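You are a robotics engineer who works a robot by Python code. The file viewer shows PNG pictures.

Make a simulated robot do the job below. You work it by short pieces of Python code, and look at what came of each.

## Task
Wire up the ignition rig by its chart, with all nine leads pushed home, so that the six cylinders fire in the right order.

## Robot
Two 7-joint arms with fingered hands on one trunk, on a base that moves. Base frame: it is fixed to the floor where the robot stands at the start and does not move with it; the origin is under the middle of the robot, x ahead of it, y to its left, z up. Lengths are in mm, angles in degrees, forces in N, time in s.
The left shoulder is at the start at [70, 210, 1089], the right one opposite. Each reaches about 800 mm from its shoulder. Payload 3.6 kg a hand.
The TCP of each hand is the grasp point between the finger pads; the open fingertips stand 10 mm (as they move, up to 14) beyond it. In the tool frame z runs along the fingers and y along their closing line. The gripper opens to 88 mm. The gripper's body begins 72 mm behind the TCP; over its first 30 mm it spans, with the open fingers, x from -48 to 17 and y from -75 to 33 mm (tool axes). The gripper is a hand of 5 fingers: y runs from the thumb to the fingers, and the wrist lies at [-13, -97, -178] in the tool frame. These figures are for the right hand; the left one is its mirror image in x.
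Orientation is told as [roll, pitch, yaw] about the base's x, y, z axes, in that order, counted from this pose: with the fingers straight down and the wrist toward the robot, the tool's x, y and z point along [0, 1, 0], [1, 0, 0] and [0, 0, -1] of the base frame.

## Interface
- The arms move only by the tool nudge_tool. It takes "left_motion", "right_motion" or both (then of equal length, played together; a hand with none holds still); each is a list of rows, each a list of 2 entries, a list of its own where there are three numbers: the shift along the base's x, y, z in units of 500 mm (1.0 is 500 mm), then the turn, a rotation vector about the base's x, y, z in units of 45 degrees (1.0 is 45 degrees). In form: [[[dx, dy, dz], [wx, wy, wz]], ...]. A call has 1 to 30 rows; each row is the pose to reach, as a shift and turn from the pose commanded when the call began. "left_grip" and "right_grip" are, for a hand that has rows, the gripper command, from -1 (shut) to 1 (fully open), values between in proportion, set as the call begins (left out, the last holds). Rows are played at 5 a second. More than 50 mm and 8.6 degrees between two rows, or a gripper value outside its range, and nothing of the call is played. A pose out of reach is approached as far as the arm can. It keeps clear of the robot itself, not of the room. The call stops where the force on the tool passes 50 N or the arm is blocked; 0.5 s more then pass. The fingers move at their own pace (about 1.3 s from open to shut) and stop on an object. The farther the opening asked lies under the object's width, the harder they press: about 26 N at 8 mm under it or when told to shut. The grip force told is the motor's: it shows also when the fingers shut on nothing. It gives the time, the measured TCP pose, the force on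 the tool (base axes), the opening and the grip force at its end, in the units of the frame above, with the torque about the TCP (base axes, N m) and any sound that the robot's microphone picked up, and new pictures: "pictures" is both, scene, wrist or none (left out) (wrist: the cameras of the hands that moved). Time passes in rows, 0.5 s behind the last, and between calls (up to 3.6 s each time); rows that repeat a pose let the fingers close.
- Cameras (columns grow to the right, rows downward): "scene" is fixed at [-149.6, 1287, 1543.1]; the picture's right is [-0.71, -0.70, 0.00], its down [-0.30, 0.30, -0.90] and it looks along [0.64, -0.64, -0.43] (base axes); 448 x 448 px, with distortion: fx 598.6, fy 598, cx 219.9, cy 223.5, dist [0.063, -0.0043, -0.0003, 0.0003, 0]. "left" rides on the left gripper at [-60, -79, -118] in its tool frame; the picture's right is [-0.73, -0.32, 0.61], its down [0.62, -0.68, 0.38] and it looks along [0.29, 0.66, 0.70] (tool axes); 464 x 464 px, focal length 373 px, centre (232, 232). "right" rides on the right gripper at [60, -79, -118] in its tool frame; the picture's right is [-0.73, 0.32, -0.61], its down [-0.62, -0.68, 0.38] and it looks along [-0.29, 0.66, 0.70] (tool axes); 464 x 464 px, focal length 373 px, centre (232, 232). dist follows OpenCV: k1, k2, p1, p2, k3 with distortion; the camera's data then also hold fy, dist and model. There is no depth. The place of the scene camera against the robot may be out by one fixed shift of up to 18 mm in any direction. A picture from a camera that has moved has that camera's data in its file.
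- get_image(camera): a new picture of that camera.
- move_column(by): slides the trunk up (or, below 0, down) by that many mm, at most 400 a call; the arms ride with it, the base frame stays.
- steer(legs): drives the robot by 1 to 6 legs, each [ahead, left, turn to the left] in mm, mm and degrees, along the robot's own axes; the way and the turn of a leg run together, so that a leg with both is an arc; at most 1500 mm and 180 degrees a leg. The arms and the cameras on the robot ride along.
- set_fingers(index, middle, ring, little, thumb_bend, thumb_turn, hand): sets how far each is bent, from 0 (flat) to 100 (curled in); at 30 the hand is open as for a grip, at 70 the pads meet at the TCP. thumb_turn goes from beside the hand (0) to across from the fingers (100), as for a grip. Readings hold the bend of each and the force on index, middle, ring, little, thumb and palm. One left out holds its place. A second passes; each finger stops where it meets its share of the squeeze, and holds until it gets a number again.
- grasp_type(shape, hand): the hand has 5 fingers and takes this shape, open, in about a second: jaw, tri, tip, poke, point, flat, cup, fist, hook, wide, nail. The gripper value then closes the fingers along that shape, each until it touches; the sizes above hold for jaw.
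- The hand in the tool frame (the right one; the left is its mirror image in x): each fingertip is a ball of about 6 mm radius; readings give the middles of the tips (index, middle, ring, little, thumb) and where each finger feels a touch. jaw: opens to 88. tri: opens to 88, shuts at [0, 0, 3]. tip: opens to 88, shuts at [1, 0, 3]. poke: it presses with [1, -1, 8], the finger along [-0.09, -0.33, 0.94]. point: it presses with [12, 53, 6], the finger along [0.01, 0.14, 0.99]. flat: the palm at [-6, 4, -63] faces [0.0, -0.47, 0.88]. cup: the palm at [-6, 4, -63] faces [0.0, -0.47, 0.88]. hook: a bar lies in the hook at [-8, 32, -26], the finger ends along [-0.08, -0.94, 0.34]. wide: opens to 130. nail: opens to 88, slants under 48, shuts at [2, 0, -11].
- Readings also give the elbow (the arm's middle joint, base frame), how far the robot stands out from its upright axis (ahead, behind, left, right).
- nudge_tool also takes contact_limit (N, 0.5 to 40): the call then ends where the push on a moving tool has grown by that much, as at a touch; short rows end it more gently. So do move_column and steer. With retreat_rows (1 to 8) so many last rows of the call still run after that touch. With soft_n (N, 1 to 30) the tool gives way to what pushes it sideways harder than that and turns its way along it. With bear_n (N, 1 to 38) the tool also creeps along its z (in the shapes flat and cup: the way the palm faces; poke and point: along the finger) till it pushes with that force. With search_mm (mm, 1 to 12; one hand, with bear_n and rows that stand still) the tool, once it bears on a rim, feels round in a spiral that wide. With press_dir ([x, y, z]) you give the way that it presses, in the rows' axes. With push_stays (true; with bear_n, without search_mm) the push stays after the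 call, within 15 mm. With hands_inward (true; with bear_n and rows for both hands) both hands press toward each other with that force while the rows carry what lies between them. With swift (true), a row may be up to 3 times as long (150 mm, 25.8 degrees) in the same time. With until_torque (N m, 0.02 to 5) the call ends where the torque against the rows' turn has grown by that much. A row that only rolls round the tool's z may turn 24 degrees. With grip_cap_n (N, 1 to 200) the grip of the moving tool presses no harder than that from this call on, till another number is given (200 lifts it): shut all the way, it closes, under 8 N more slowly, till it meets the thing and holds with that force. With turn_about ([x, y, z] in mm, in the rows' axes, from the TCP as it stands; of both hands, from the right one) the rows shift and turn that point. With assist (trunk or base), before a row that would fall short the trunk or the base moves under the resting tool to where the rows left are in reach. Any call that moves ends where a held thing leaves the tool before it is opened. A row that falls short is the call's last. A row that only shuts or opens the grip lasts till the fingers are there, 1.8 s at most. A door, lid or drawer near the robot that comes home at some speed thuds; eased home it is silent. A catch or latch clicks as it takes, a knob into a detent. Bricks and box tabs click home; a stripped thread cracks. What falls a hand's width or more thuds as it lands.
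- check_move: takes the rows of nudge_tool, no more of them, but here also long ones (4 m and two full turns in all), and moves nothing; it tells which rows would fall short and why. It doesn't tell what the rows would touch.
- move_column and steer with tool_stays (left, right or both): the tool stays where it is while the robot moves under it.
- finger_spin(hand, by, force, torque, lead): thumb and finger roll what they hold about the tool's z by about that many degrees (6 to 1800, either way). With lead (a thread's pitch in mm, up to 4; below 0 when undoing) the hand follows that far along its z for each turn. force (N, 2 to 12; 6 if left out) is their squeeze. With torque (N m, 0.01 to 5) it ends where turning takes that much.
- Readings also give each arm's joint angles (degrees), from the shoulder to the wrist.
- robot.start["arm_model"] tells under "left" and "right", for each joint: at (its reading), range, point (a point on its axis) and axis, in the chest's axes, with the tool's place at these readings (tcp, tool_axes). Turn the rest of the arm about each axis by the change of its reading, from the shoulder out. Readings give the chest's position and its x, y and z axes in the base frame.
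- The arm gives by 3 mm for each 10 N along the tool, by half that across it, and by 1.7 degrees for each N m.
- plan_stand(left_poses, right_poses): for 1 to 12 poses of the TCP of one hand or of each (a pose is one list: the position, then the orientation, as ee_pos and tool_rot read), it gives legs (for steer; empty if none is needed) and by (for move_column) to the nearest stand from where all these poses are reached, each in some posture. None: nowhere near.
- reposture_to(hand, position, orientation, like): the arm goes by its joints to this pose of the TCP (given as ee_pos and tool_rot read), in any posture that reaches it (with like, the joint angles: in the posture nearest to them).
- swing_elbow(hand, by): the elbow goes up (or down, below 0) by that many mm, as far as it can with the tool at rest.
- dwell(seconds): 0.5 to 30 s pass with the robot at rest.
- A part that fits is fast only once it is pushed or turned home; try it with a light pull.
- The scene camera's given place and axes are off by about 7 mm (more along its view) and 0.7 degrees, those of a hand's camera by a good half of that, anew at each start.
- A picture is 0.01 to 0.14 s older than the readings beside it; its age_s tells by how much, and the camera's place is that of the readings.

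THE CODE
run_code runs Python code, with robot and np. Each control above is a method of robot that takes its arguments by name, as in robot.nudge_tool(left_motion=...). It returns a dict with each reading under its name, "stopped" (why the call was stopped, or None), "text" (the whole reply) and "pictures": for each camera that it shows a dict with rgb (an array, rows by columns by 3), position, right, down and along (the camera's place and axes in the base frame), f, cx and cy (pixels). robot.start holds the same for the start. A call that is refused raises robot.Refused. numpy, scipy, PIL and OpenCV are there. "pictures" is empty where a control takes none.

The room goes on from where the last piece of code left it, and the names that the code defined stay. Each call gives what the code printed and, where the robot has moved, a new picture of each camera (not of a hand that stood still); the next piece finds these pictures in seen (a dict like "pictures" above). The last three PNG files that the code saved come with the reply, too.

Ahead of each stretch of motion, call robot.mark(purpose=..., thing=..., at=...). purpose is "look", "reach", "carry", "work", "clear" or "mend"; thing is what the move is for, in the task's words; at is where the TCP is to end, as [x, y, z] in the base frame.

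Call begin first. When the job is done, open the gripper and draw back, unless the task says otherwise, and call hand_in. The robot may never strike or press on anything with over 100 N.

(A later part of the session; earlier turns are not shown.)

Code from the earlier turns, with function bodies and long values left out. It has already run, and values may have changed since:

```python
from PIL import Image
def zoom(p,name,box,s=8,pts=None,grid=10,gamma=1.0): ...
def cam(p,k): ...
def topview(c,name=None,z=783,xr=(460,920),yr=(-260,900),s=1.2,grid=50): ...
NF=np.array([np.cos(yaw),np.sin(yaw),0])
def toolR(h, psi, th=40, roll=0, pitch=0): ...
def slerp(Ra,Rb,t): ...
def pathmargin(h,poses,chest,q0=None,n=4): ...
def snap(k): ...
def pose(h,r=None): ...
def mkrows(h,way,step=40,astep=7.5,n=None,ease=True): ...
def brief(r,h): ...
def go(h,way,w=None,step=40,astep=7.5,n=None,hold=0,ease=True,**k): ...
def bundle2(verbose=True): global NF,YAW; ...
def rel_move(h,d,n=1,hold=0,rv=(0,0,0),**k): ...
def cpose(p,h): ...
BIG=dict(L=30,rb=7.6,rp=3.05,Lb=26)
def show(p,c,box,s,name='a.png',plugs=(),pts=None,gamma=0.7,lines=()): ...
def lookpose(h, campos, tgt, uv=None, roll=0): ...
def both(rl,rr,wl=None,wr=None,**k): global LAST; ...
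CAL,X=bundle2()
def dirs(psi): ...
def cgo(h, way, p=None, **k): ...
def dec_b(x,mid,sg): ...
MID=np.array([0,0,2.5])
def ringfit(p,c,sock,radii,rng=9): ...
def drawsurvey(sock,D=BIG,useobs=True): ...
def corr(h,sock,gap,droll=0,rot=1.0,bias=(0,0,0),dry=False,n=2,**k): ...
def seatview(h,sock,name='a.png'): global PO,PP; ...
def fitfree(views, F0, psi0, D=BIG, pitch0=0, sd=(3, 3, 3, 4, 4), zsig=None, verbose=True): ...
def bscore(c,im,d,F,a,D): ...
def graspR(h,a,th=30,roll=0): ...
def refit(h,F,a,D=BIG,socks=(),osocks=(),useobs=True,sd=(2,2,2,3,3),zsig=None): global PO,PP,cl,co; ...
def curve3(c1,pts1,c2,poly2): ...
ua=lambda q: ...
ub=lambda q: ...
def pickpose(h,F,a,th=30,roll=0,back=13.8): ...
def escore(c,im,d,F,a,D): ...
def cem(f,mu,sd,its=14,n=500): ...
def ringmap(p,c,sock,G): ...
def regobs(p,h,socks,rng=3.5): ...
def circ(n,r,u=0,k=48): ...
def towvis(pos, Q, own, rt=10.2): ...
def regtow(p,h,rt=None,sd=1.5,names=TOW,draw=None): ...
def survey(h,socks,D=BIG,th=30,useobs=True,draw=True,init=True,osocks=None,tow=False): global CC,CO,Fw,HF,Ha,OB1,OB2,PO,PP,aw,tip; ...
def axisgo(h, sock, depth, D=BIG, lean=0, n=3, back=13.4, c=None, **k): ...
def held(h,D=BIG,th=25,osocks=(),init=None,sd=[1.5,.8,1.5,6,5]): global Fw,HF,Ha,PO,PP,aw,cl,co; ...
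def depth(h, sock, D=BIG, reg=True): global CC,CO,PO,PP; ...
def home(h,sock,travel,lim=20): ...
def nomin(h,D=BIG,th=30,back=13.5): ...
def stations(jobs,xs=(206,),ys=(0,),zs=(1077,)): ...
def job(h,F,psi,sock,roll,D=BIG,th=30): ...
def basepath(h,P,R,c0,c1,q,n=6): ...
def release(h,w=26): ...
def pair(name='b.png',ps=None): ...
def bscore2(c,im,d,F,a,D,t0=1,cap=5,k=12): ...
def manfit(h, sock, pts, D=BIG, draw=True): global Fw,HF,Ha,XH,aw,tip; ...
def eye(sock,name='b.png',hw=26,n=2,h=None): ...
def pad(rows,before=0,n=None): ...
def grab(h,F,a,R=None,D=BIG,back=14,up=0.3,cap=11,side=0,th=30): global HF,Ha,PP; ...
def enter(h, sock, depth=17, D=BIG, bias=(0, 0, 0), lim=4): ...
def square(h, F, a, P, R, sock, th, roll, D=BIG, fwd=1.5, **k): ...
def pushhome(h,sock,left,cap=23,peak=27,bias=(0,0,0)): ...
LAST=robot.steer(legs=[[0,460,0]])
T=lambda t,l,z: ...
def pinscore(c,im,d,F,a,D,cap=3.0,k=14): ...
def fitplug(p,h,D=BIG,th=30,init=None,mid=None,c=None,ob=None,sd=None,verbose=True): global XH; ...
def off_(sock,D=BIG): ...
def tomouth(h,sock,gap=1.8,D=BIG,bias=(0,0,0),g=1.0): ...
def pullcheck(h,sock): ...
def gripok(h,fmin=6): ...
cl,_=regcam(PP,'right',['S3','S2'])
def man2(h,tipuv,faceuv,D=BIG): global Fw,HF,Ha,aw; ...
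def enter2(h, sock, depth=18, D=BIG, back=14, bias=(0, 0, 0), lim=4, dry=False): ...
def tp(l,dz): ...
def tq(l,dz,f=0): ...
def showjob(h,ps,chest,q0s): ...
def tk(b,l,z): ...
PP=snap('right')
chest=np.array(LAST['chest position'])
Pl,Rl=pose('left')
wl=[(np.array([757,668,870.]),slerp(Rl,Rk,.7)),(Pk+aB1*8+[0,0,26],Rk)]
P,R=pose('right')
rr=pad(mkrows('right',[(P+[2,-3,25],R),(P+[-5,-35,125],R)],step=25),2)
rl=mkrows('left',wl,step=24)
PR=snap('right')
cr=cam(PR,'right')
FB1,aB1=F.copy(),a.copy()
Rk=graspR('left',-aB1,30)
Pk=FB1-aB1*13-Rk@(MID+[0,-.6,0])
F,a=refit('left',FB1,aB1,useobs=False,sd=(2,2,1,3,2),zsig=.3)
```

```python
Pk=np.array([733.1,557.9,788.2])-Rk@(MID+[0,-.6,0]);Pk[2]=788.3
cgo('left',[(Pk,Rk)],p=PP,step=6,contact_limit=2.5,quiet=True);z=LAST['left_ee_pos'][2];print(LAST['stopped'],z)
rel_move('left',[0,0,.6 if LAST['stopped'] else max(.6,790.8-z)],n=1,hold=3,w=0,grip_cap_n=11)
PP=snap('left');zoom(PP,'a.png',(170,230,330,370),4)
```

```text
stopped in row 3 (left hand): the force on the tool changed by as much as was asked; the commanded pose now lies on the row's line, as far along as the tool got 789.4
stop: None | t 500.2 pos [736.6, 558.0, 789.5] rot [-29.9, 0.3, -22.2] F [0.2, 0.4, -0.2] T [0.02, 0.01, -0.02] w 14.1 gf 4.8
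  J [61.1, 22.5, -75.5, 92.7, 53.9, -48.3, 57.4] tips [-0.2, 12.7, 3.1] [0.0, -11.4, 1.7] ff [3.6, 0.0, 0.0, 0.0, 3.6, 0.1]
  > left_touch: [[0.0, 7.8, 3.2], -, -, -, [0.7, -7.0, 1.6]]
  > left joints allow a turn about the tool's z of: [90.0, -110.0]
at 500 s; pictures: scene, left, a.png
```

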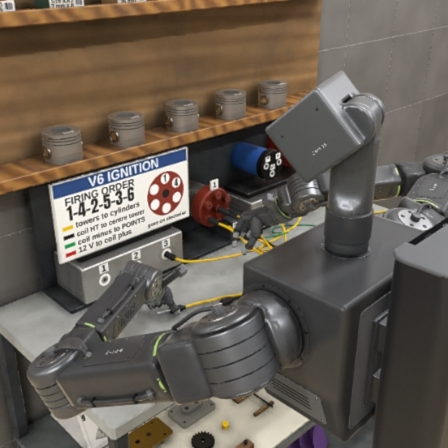

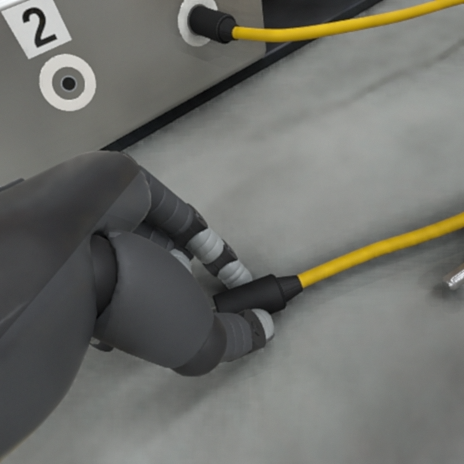

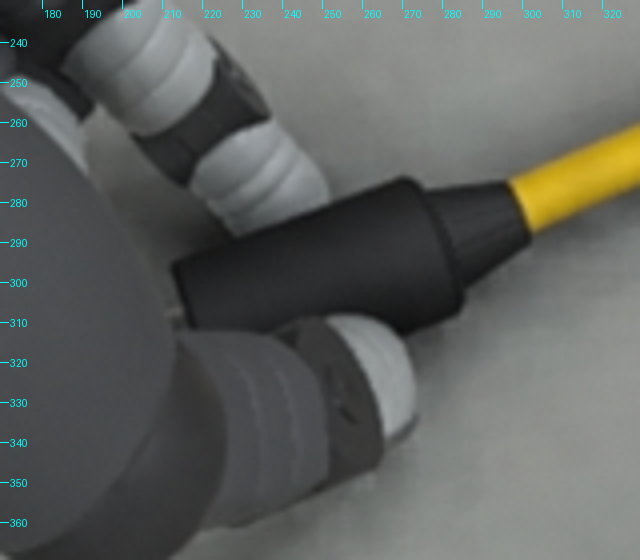

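```python
Rn=toolR('left',-100,30)
robot.mark(purpose='carry',thing='yellow lead from tower 2: lift its cord off the black lead',at=[796,700,791])
go('left',[(np.array([741,578,825.]),slerp(Rk,Rn,.1)),(np.array([765,660,875.]),slerp(Rk,Rn,.6)),(np.array([795,700,850.]),Rn),(np.array([798,700,803.]),Rn)],step=22)
PR=snap('right');PP=snap('left');pair('b.png',(PR,PP))
```

```text
stop: None | t 503.6 pos [797.8, 701.6, 805.2] rot [-30.0, 0.0, -9.8] F [-0.2, -0.5, -0.5] T [0.02, -0.01, 0.02] w 14.1 gf 4.8
  J [60.0, 38.3, -68.8, 92.5, 60.9, -46.3, 51.9] tips [-0.7, 10.7, 2.6] [0.0, -11.4, 1.7] ff [3.7, 0.0, 0.0, 0.0, 3.7, 0.0]
  > left_touch: [[1.3, 7.7, 2.8], -, -, -, [-0.3, -6.5, 2.1]]
  > left joints allow a turn about the tool's z of: [90.0, -110.0]
at 504 s; pictures: scene, left, b.png
```

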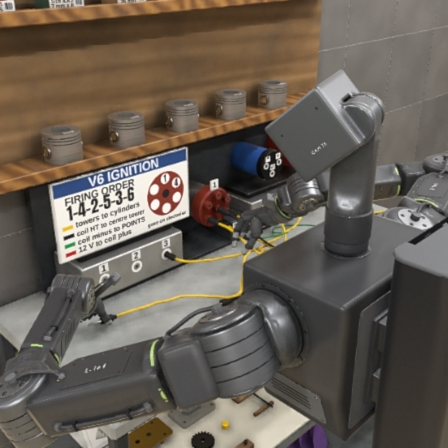

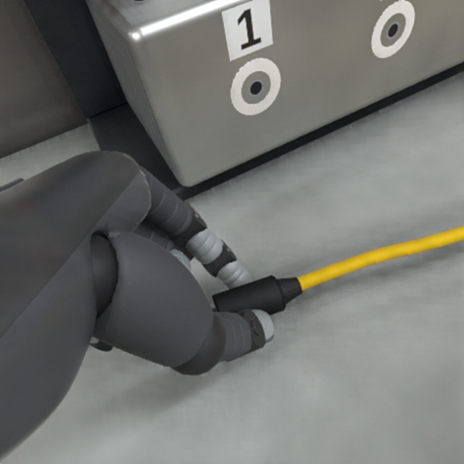

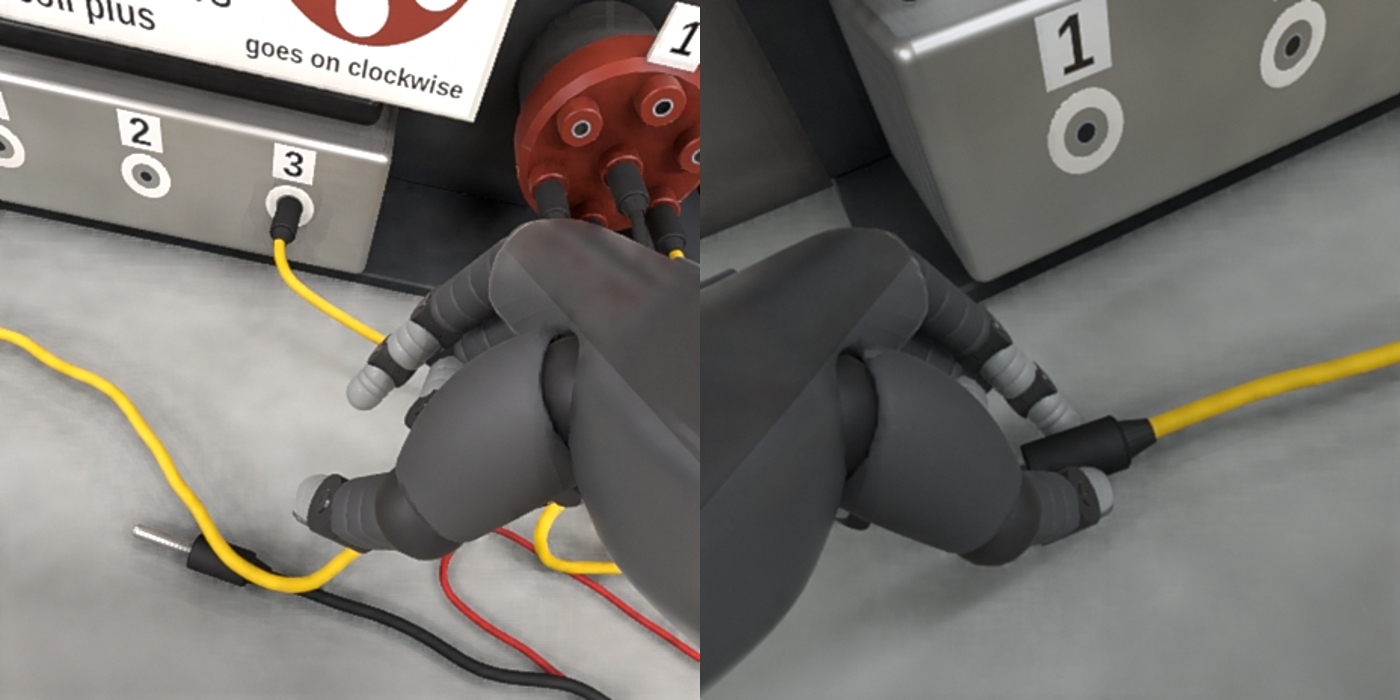

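```python
robot.mark(purpose='carry',thing='yellow lead from tower 2: lift its cord off the black lead',at=[803,765,791])
go('left',[(np.array([801,735,815.]),Rn),(np.array([803,765,797.]),Rn)],step=18)
PR=snap('right');PP=snap('left');pair('b.png',(PR,PP))
```

```text
stop: None | t 505.6 pos [803.2, 762.8, 796.5] rot [-30.0, 0.0, -10.1] F [-0.1, -1.6, 0.1] T [0.02, -0.01, 0.01] w 14.0 gf 5.1
  J [59.7, 45.3, -68.5, 90.3, 72.0, -42.9, 39.9] tips [-0.7, 10.7, 2.6] [0.0, -11.4, 1.7] ff [3.8, 0.0, 0.0, 0.0, 3.7, 0.0]
  > left_touch: [[0.0, 8.3, 3.3], -, -, -, [-0.7, -7.1, 1.7]]
  > left joints allow a turn about the tool's z of: [80.0, -110.0]
at 506 s; pictures: scene, left, b.png
```

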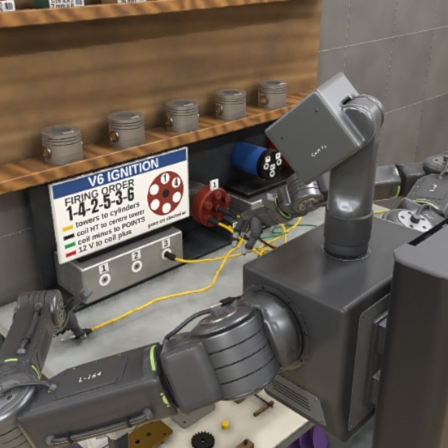

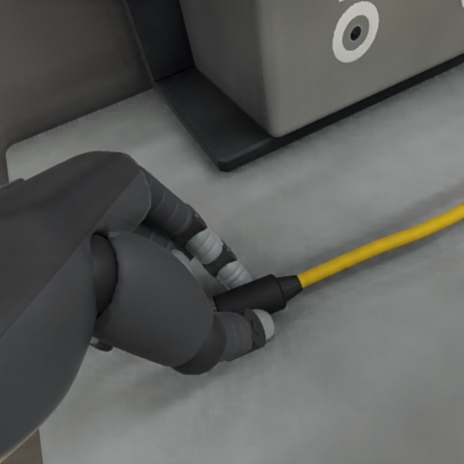

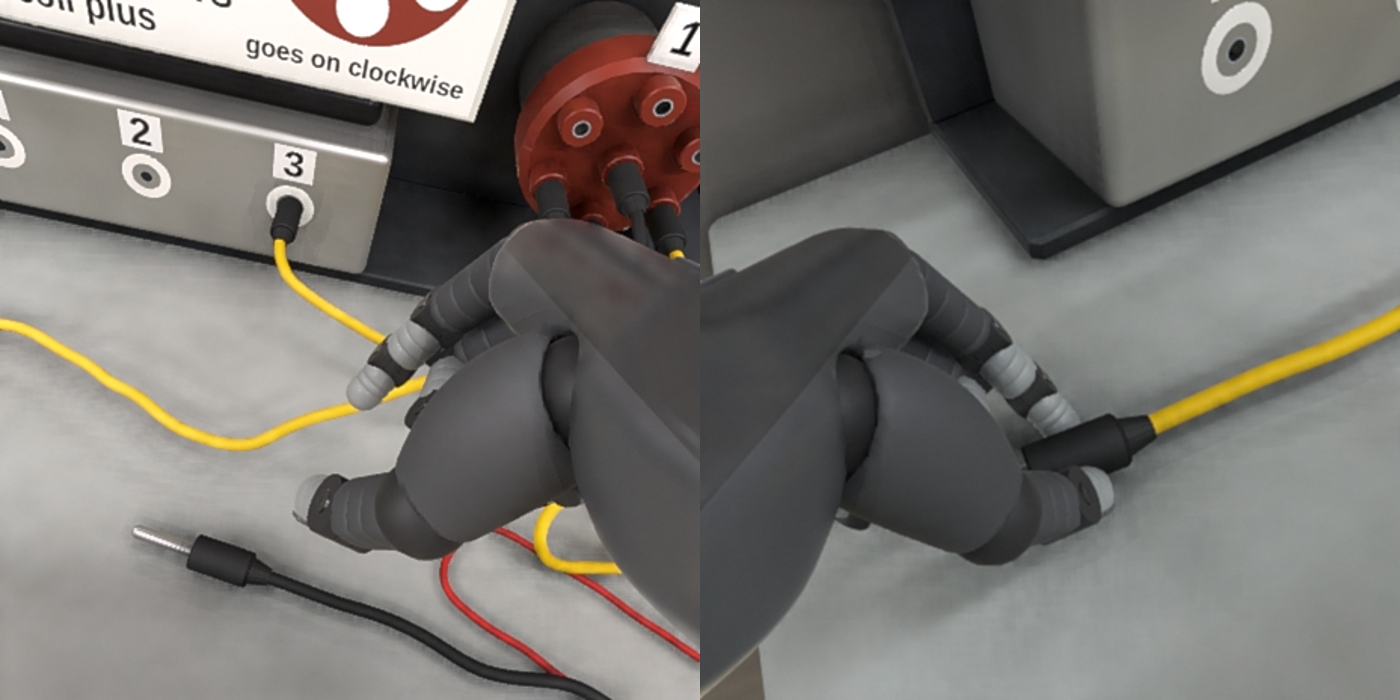

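```python
FK2,aK2=fitfree([(PR,cam(PR,'right'))],np.array([678,467,788.2]),79,BIG,0,(2,2,1,4,2),.3);aK2[2]=0
robot.mark(purpose='carry',thing='yellow plug: lay it on the bench',at=[802,748,791])
go('left',[(np.array([802,748,790.8]),Rn)],step=10,quiet=True)
robot.mark(purpose='clear',thing='yellow plug on the bench',at=[802,748,791])
rel_move('left',[0,0,0.3],n=1,hold=2,w=28,quiet=True)
Pq,Rq=lookpose('left',np.array([735,425,1045.]),X['HT']-NF*10,roll=5);Pq=Pq+[0,388,0]
Pk,Rk=pickpose('right',FK2,aK2,30)
robot.mark(purpose='reach',thing='second plug of the black lead',at=(Pk+[0,0,20]).round().tolist())
Pl,Rl=pose('left')
rl=mkrows('left',[(Pl+[0,4,35],Rl),(Pq,Rq)],step=26);rr=mkrows('right',[(Pk+[0,0,20],Rk)],step=16)
both(rl,rr)
F,a=refit('right',FK2,aK2,useobs=False,sd=(2,2,1,4,2),zsig=.3)
```

```text
plug at [677.  466.7 788.2  76.7  -0.2] score 125.9
stop: None | t 510.9 pos [776.9, 691.2, 959.7] rot [-78.6, 2.0, -16.8] F [-0.5, -0.1, 0.4] T [0.03, -0.02, -0.01] w 28.3 gf 0.0
  J [51.3, 40.1, -47.0, 90.0, 117.1, -41.7, 29.1] tips [-1.2, 20.0, 2.8] [0.2, -20.8, 1.3] ff [0.1, 0.0, 0.0, 0.0, 0.0, 0.0]
  > left joints allow a turn about the tool's z of: [70.0, -90.0]
  > right joints allow a turn about the tool's z of: [360.0, -90.0]
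stop: None | t 510.9 pos [673.5, 451.0, 810.3] rot [29.8, 0.0, -13.3] F [0.5, -1.0, -0.5] T [0.0, -0.01, 0.03] w 27.8 gf 0.1
  J [89.4, 71.4, -114.0, 131.0, -151.7, 43.8, -68.6] tips [0.1, 18.6, 3.5] [0.5, -19.8, 1.8] ff [0.0, 0.1, 0.1, 0.0, 0.1, 0.1]
  > left joints allow a turn about the tool's z of: [70.0, -90.0]
  > right joints allow a turn about the tool's z of: [360.0, -90.0]
plug at [671.7 468.9 788.2  76.7   0.1] score 102.2
body centre in tool [-9.5 -5.5 20.2] axis [0.87 0.   0.5 ]
at 511 s; pictures: scene, right, left, a.png
```

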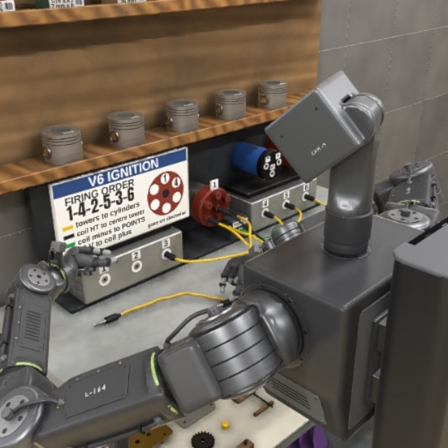

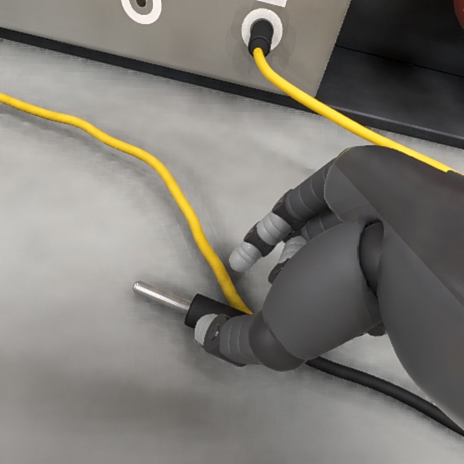

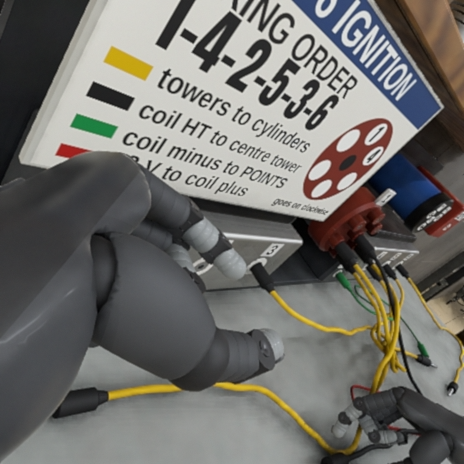

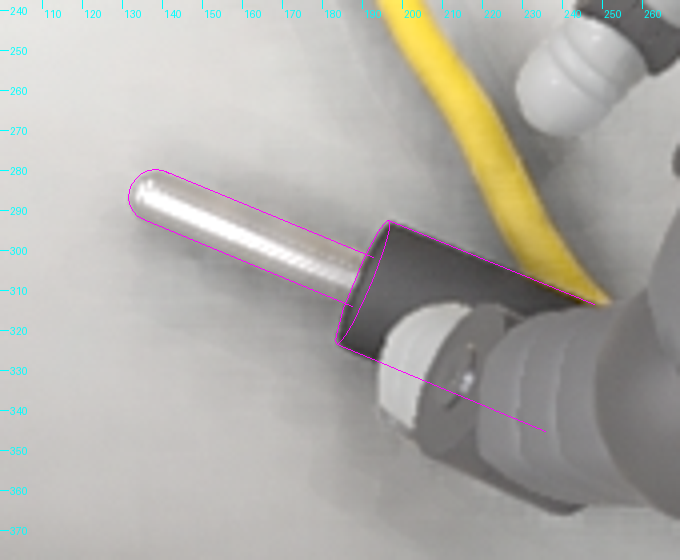

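```python
_=topview(cl,'a.png',z=785,xr=(640,760),yr=(400,540),s=6,grid=10)
PO=snap('left');zoom(PO,'b.png',(280,370,420,464),7,gamma=.7)
```

```text
at 511 s; pictures: a.png, b.png
```

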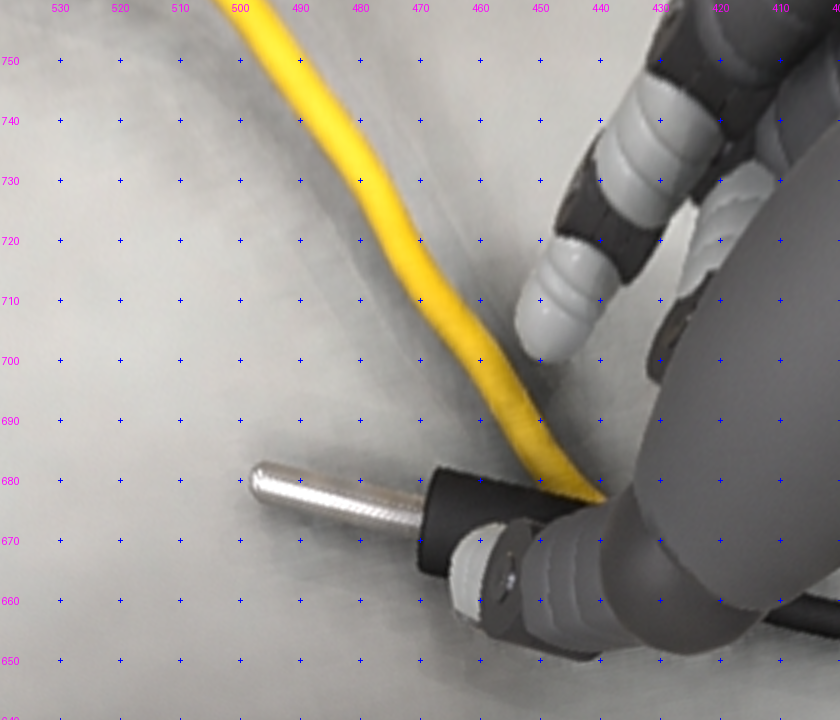

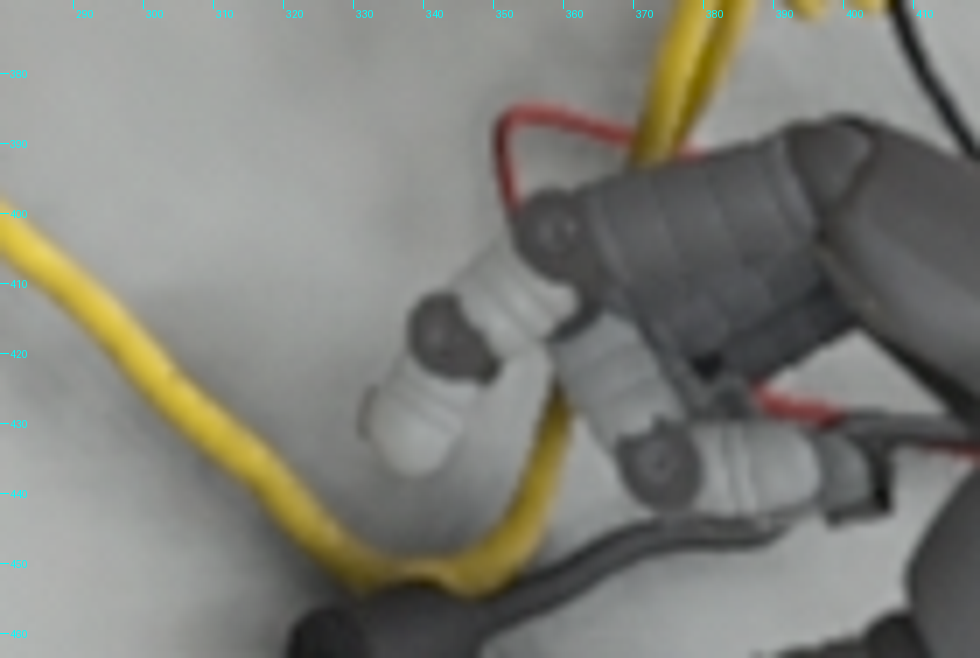

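```python
FK2,aK2=F.copy(),dirs(76.7)[0];u=-dirs(76.7)[1];Rk=toolR('right',76.7,30)
robot.mark(purpose='reach',thing='second plug of the black lead',at=tk(14.5,0,791).round().tolist())
cgo('right',[(tk(-3,-2.5,800),Rk),(tk(-2,-2.5,791.8),Rk),(tk(15,-2,791.3),Rk)],p=PP,step=6,contact_limit=4)
F,a=refit('right',FK2,aK2,useobs=False,sd=(3,3,1,5,2),zsig=.4);print(cpose(PP,'right')[0])
```

```text
stop: None | t 513.4 pos [666.0, 452.9, 792.6] rot [30.2, -0.2, -13.3] F [0.0, 0.6, 0.3] T [-0.02, -0.03, -0.05] w 27.8 gf 0.1
  J [85.4, 70.9, -114.6, 130.4, -158.4, 42.7, -64.3] tips [0.1, 18.6, 3.5] [0.5, -19.8, 1.8] ff [0.1, 0.1, 0.0, 0.0, 0.1, 0.0]
  > right joints allow a turn about the tool's z of: [360.0, -100.0]
plug at [670.5 467.8 788.3  73.9  -0.2] score 116.7
body centre in tool [-0.5 -1.   4. ] axis [0.86 0.05 0.51]
[667.3578229  453.07526942 792.0515293 ]
at 513 s; pictures: scene, right, a.png
```

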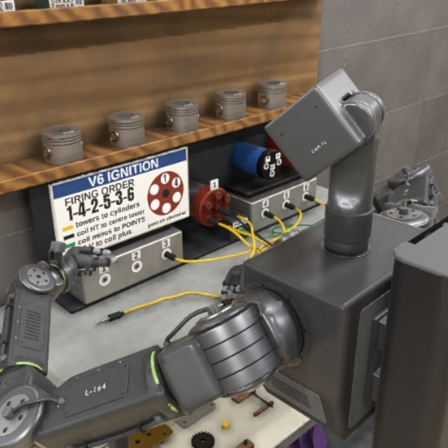

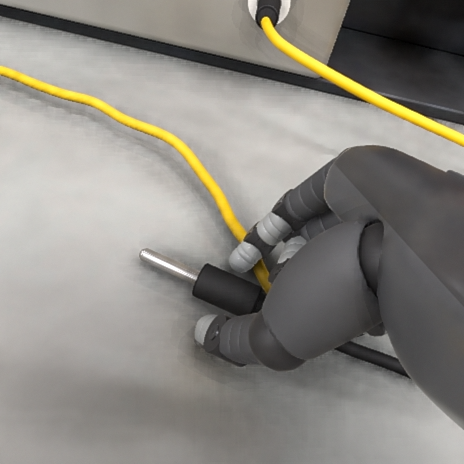

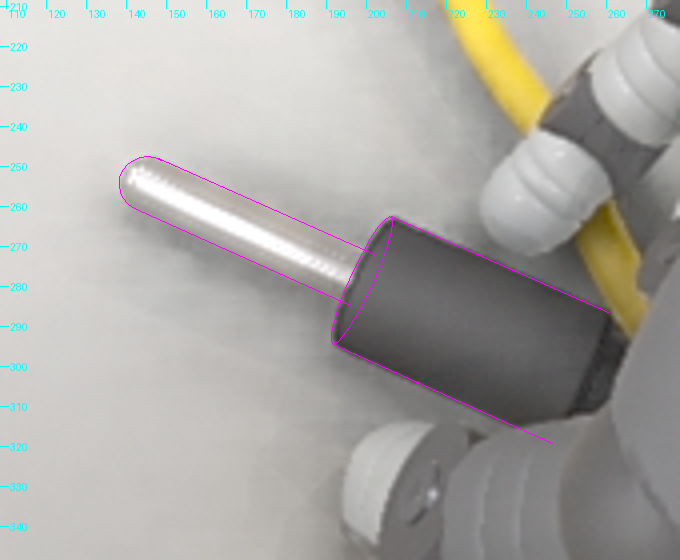

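```python
rel_move('right',-aK2*1.0+[0,0,-1.5],n=1,hold=4,w=0,grip_cap_n=11,rv=(0,0,-2.5))
PP=snap('right');HF,Ha=fitplug(PP,'right',BIG,th=30,init=[14.5,-.6,0,30,0],sd=[1.5,.8,1.5,3,4])
P,R=cpose(PP,'right');c=cam(PP,'right');q=c.proj(P+R@HF);_=show(PP,c,(q[0]-85,q[1]-70,q[0]+85,q[1]+70),4,'a.png',plugs=[(P+R@HF,R@Ha,BIG)])
PO=snap('left');zoom(PO,'b.png',(280,330,464,464),6,gamma=.7)
```

```text
stop: None | t 515.0 pos [665.5, 451.6, 792.3] rot [30.2, -0.1, -15.8] F [0.0, -0.6, -0.4] T [0.02, 0.02, -0.04] w 8.7 gf 10.5
  J [84.4, 70.8, -113.9, 131.2, -159.8, 45.3, -61.6] tips [0.8, 10.8, 3.5] [-0.2, -11.0, 3.1] ff [10.3, 0.0, 0.0, 0.2, 10.5, 0.0]
  > right_touch: [[-0.2, 7.0, 4.2], -, -, -, [-0.5, -6.2, 1.9]]
  > right joints allow a turn about the tool's z of: [360.0, -100.0]
plug fit [behind,dy,dn,tilt,yaw] [15.8 -1.9  2.  33.   2.8] score [99.8]
at 515 s; pictures: scene, right, a.png, b.png
```

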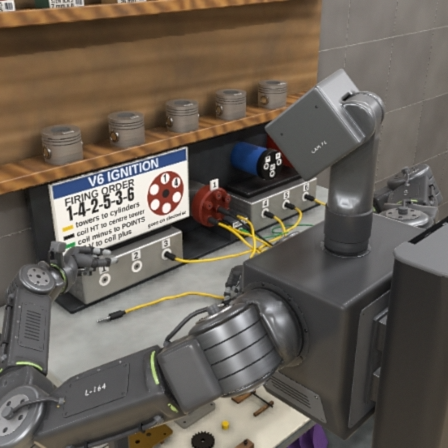

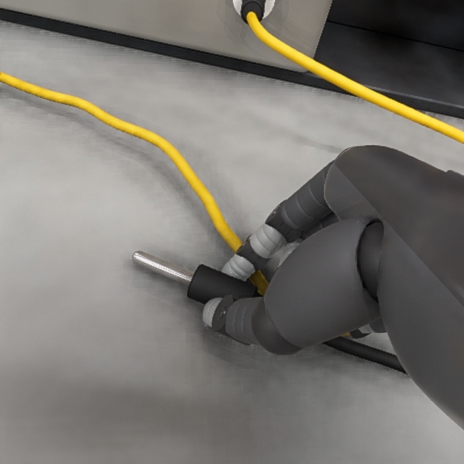

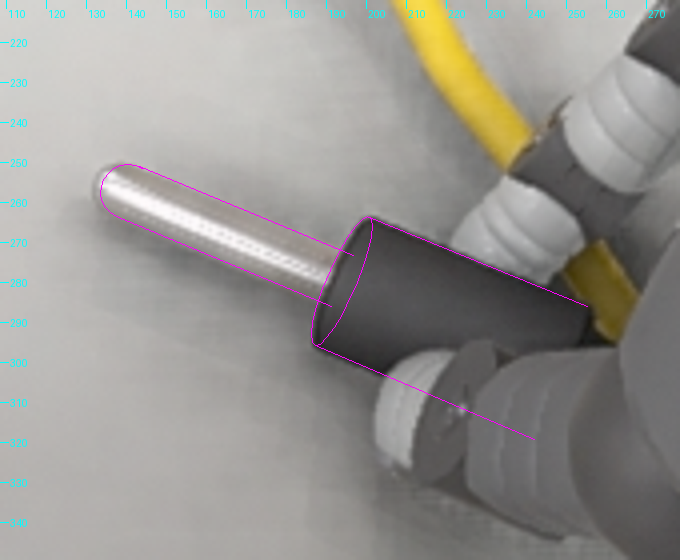

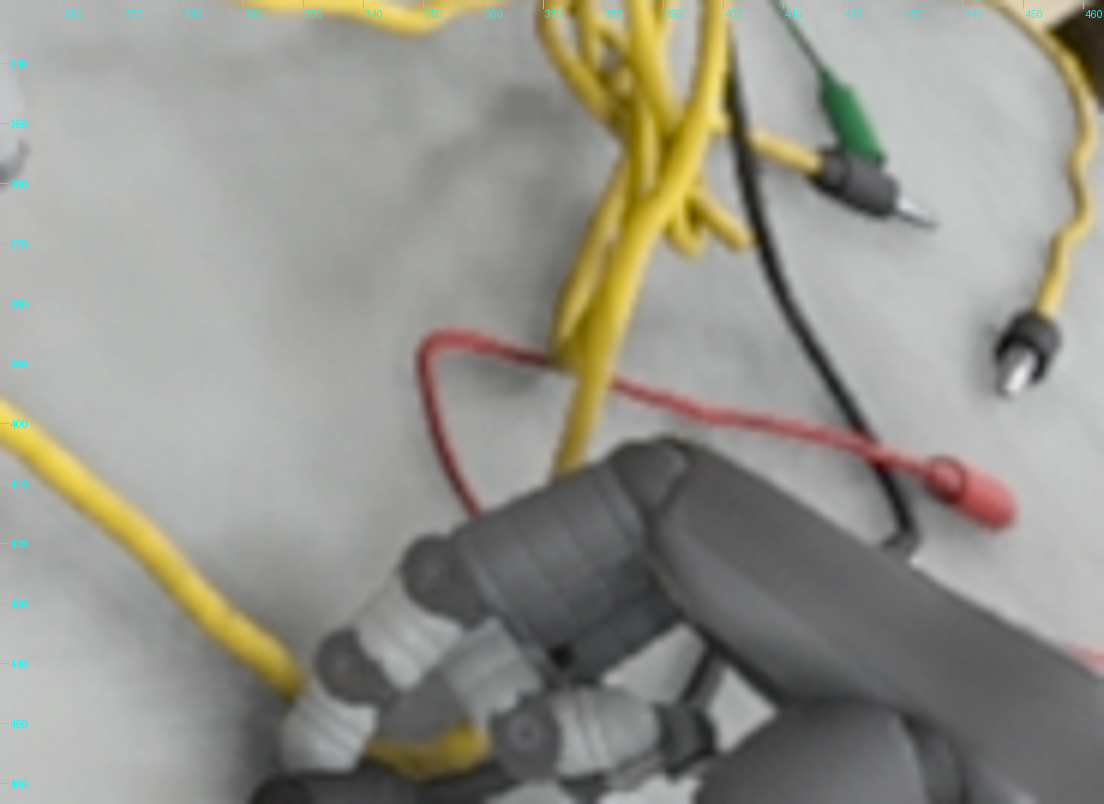

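```python
XH=np.array([15.5,-1,1,31,1.]);F_,a_=dec_b(XH[None],MID,1);HF,Ha=F_[0],a_[0]
P,R=pose('right');chest=np.array(LAST['chest position'])
wr=[(P+[-8,2,25],R),(np.array([690,462,885.]),toolR('right',45,30,15)),(np.array([722,465,935.]),toolR('right',14,30,33))]
print([(round(m),q.tolist()) for m,q in pathmargin('right',[(P,R)]+wr,chest,q0=LAST['right_joint angles'])])
robot.mark(purpose='carry',thing='black plug to the coil HT socket',at=[800,76,953])
go('right',wr,step=18,astep=7)
print([l for l in LAST['text'].split('\n') if 'touch' in l])
if gripok('right'):
    LAST=robot.steer(legs=[[0,-388,0]]);print(LAST['stopped'],LAST['robot x, y, heading']);brief(LAST,'right');brief(LAST,'left')
PP=snap('right');PO=snap('left');pair()
```

```text
[(8, [56.0, 71.0, -82.0, 131.0, -156.0, 49.0, -73.0]), (9, [34.0, 70.0, -54.0, 135.0, -149.0, 57.0, -84.0]), (9, [99.0, 61.0, -105.0, 131.0, -125.0, 72.0, -44.0]), (9, [116.0, 53.0, -114.0, 121.0, -102.0, 72.0, -17.0])]
stop: None | t 518.2 pos [722.1, 465.8, 932.3] rot [30.0, 33.0, -76.0] F [-0.5, -0.6, -0.3] T [0.01, -0.04, -0.02] w 8.7 gf 11.4
  J [116.7, 53.7, -113.7, 120.7, -101.5, 72.0, -18.0] tips [0.8, 10.8, 3.5] [-1.3, -11.1, 2.0] ff [11.1, 0.0, 0.0, 0.0, 10.6, 0.1]
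  > right_touch: [[0.7, 7.3, 3.2], -, -, -, [0.2, -7.0, 2.8]]
  > right joints allow a turn about the tool's z of: [360.0, -190.0]
['right_touch: [[0.7, 7.3, 3.2], -, -, -, [0.2, -7.0, 2.8]]']
None [205.8, 249.0, 0.2]
stop: None | t 520.7 pos [725.3, 80.6, 933.0] rot [29.9, 32.9, -75.8] F [-0.5, -0.1, 0.1] T [-0.01, -0.01, 0.0] w 8.8 gf 11.1
  J [116.6, 53.8, -113.7, 120.6, -101.4, 72.0, -18.1] tips [0.8, 10.8, 3.5] [-0.4, -11.3, 2.4] ff [11.0, 0.1, 0.0, 0.0, 11.1, 0.0]
  > right_touch: [[0.6, 6.7, 3.1], -, -, -, [0.4, -7.2, 3.3]]
stop: None | t 520.7 pos [777.5, 307.7, 959.5] rot [-78.7, 2.1, -16.4] F [0.4, 0.0, 0.3] T [-0.03, 0.0, -0.01] w 28.3 gf 0.1
  J [51.7, 40.4, -47.5, 90.0, 117.6, -41.5, 29.1] tips [-1.2, 20.0, 2.8] [0.2, -20.8, 1.3] ff [0.0, 0.1, 0.0, 0.0, 0.0, 0.0]
  > right_touch: [[0.6, 6.7, 3.1], -, -, -, [0.4, -7.2, 3.3]]
at 521 s; pictures: scene, right, left, b.png
```

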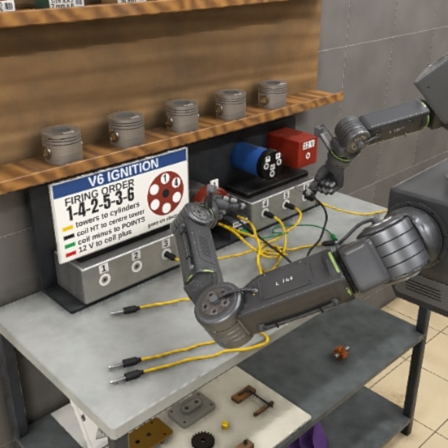

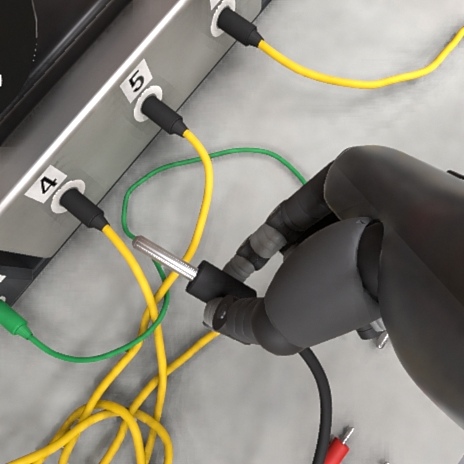

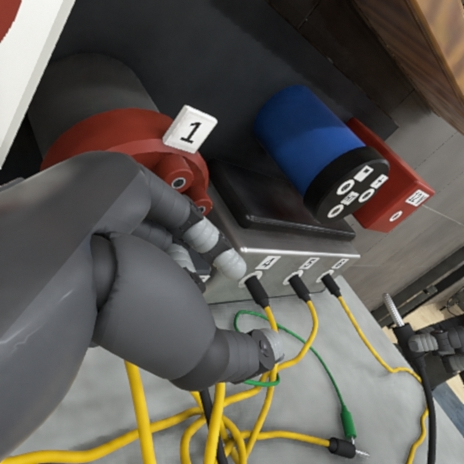

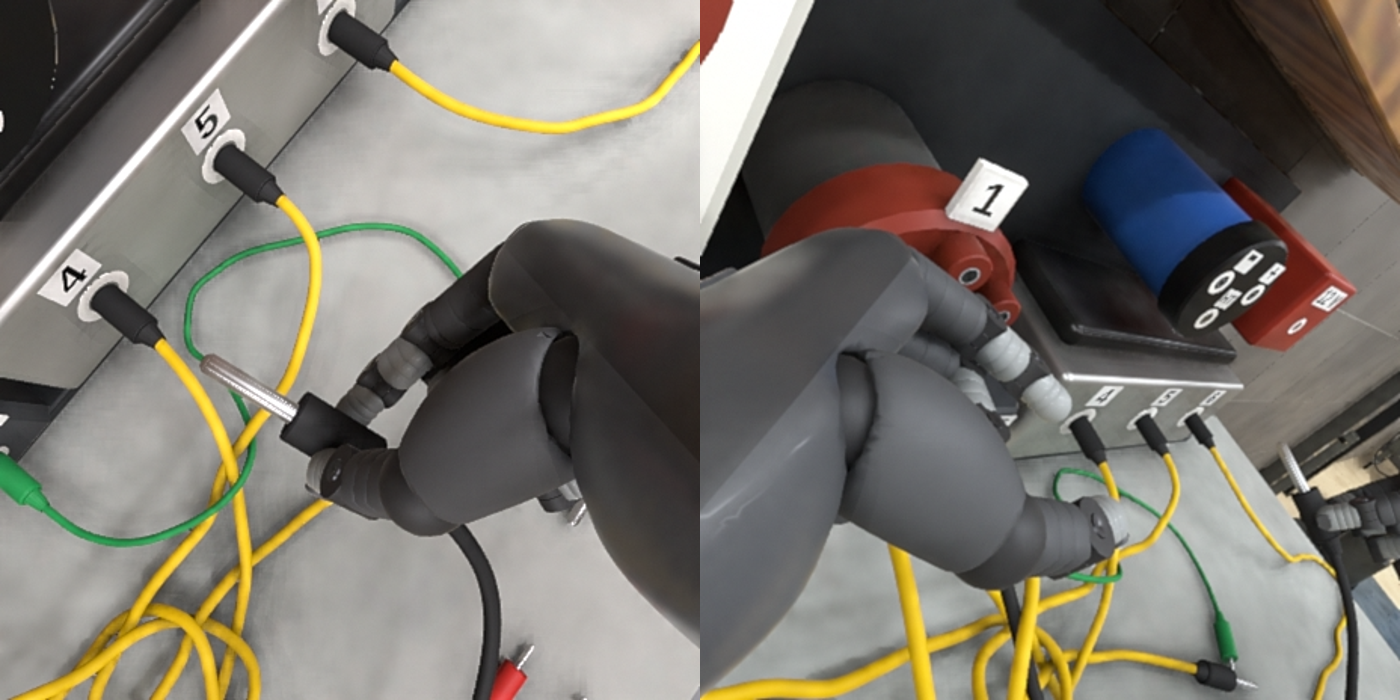

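```python
held('right',th=18,osocks=['HT','MI','PL'],init=[15.5,-1,1,18,2])
Rt=toolR('right',YAW,28,35);at=Rt@Ha
Pt=X['HT']-NF*13-Rt@(HF+Ha*30);print(Pt,at)
robot.mark(purpose='carry',thing='black plug to the coil HT socket',at=Pt.round().tolist())
cgo('right',[(Pt-NF*35+[0,2,-3],slerp(pose('right')[1],Rt,.75)),(Pt,Rt)],p=PP,step=16,astep=6)
survey('right',['HT','MI','PL'],BIG,th=18,osocks=['HT','MI','PL'])
```

```text
left joint shift [ 1.3 -1.2] {'HT': np.float64(2.12), 'MI': np.float64(2.3), 'PL': np.float64(2.14)}
plug fit [behind,dy,dn,tilt,yaw] [15.6 -1.4  3.1 11.9 -1.8] score [204.9, 204.9, 204.9]
[804.15136269  77.90435809 944.21346802] [ 0.95370579 -0.17335546  0.24575017]
stop: None | t 523.1 pos [803.9, 79.3, 944.4] rot [27.8, 35.0, -92.2] F [0.1, -0.5, 0.4] T [-0.02, 0.02, -0.06] w 9.2 gf 10.8
  J [118.4, 40.6, -118.5, 100.2, -92.5, 70.4, -12.6] tips [-0.1, 10.2, 2.9] [-0.4, -11.3, 2.4] ff [10.7, 0.0, 0.1, 0.0, 10.7, 0.0]
  > right_touch: [[0.1, 6.8, 2.6], -, -, -, [-0.5, -7.2, 2.5]]
  > right joints allow a turn about the tool's z of: [360.0, -80.0]
right HT [-2.2  0.8] 2.24; MI [-2.8  1.1] 2.64; PL [-3.   0.2] 2.60; cam shift [-0.6 -0.5 -0.6] [ 0.01 -0.01 -0.08] res 0.8
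left joint shift [ 1.4 -1.2] {'HT': np.float64(2.01), 'MI': np.float64(2.25), 'PL': np.float64(2.07)}
plug fit [behind,dy,dn,tilt,yaw] [16.5 -1.9  1.8 22.8  5.4] score [102.8]
tip rel socket: in -13.3 left -0.4 up -8.5 | axis yaw -7.1 pitch 1.0
plug fit [behind,dy,dn,tilt,yaw] [16.1 -4.1 -1.5 24.2  6.5] score [151.8, 151.6, 151.5]
tip rel socket: in -13.9 left -0.5 up -5.9 | axis yaw -7.3 pitch -0.7
at 523 s; pictures: scene, right, a.png
```

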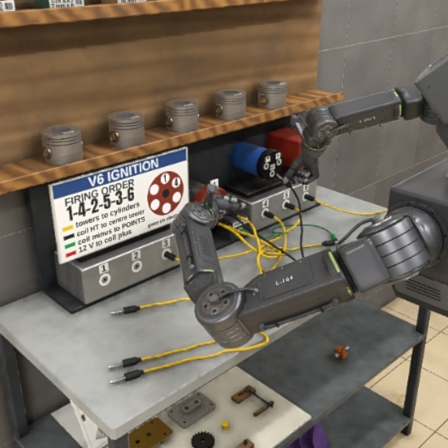

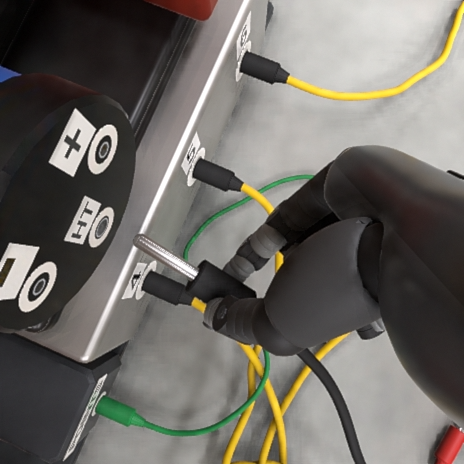

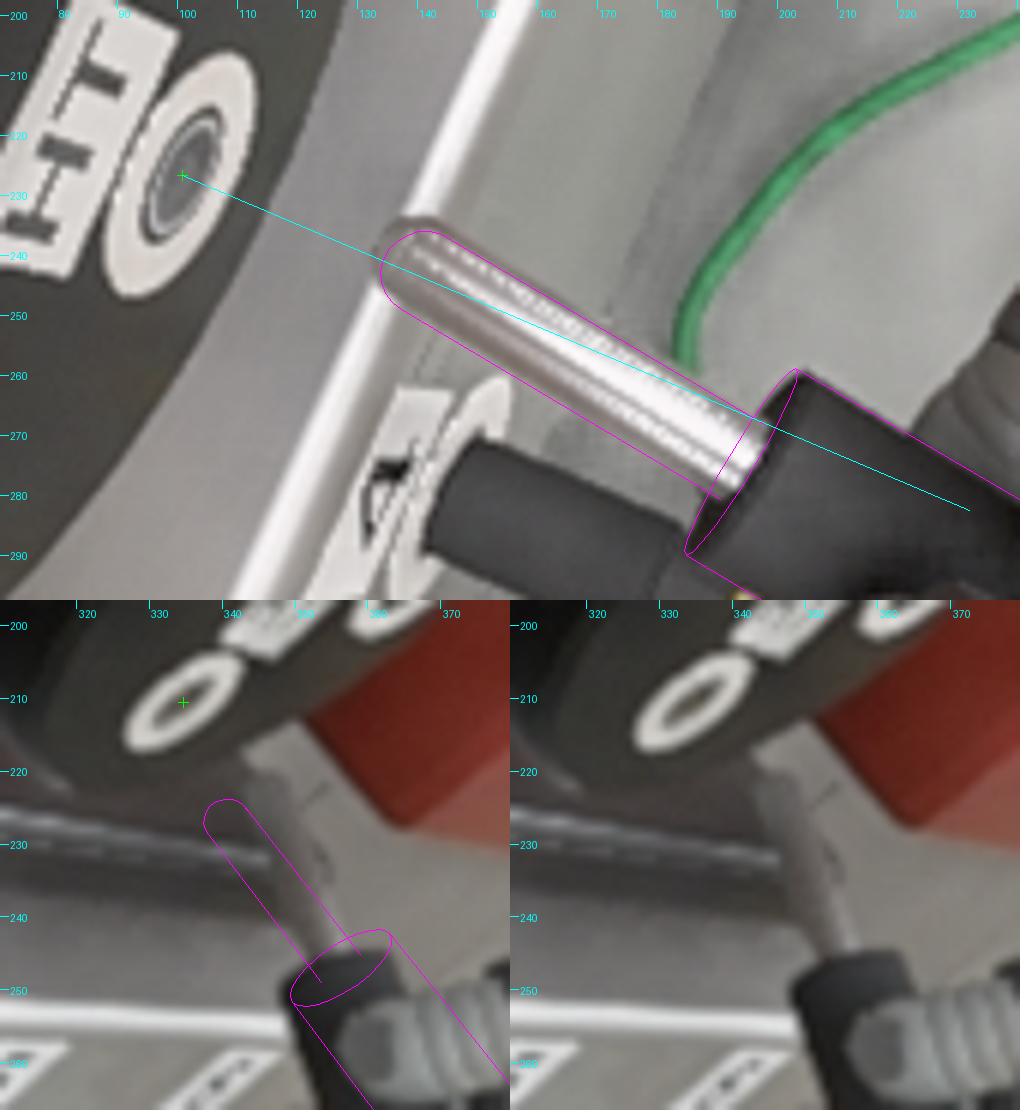

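```python
XH=np.array([15.8,-1.2,2.5,12,-1.])
manfit('right','HT',[(346.2,223),(350.4,233),(354.9,244.5)],BIG);eye('HT')
```

```text
manual fit [15.9 -1.9  2.4 11.1 -0.3] 104.1
tip rel socket: in -14.8 left -1.6 up 1.3 | axis yaw -9.1 pitch 14.0
at 523 s; pictures: a.png, b.png
```

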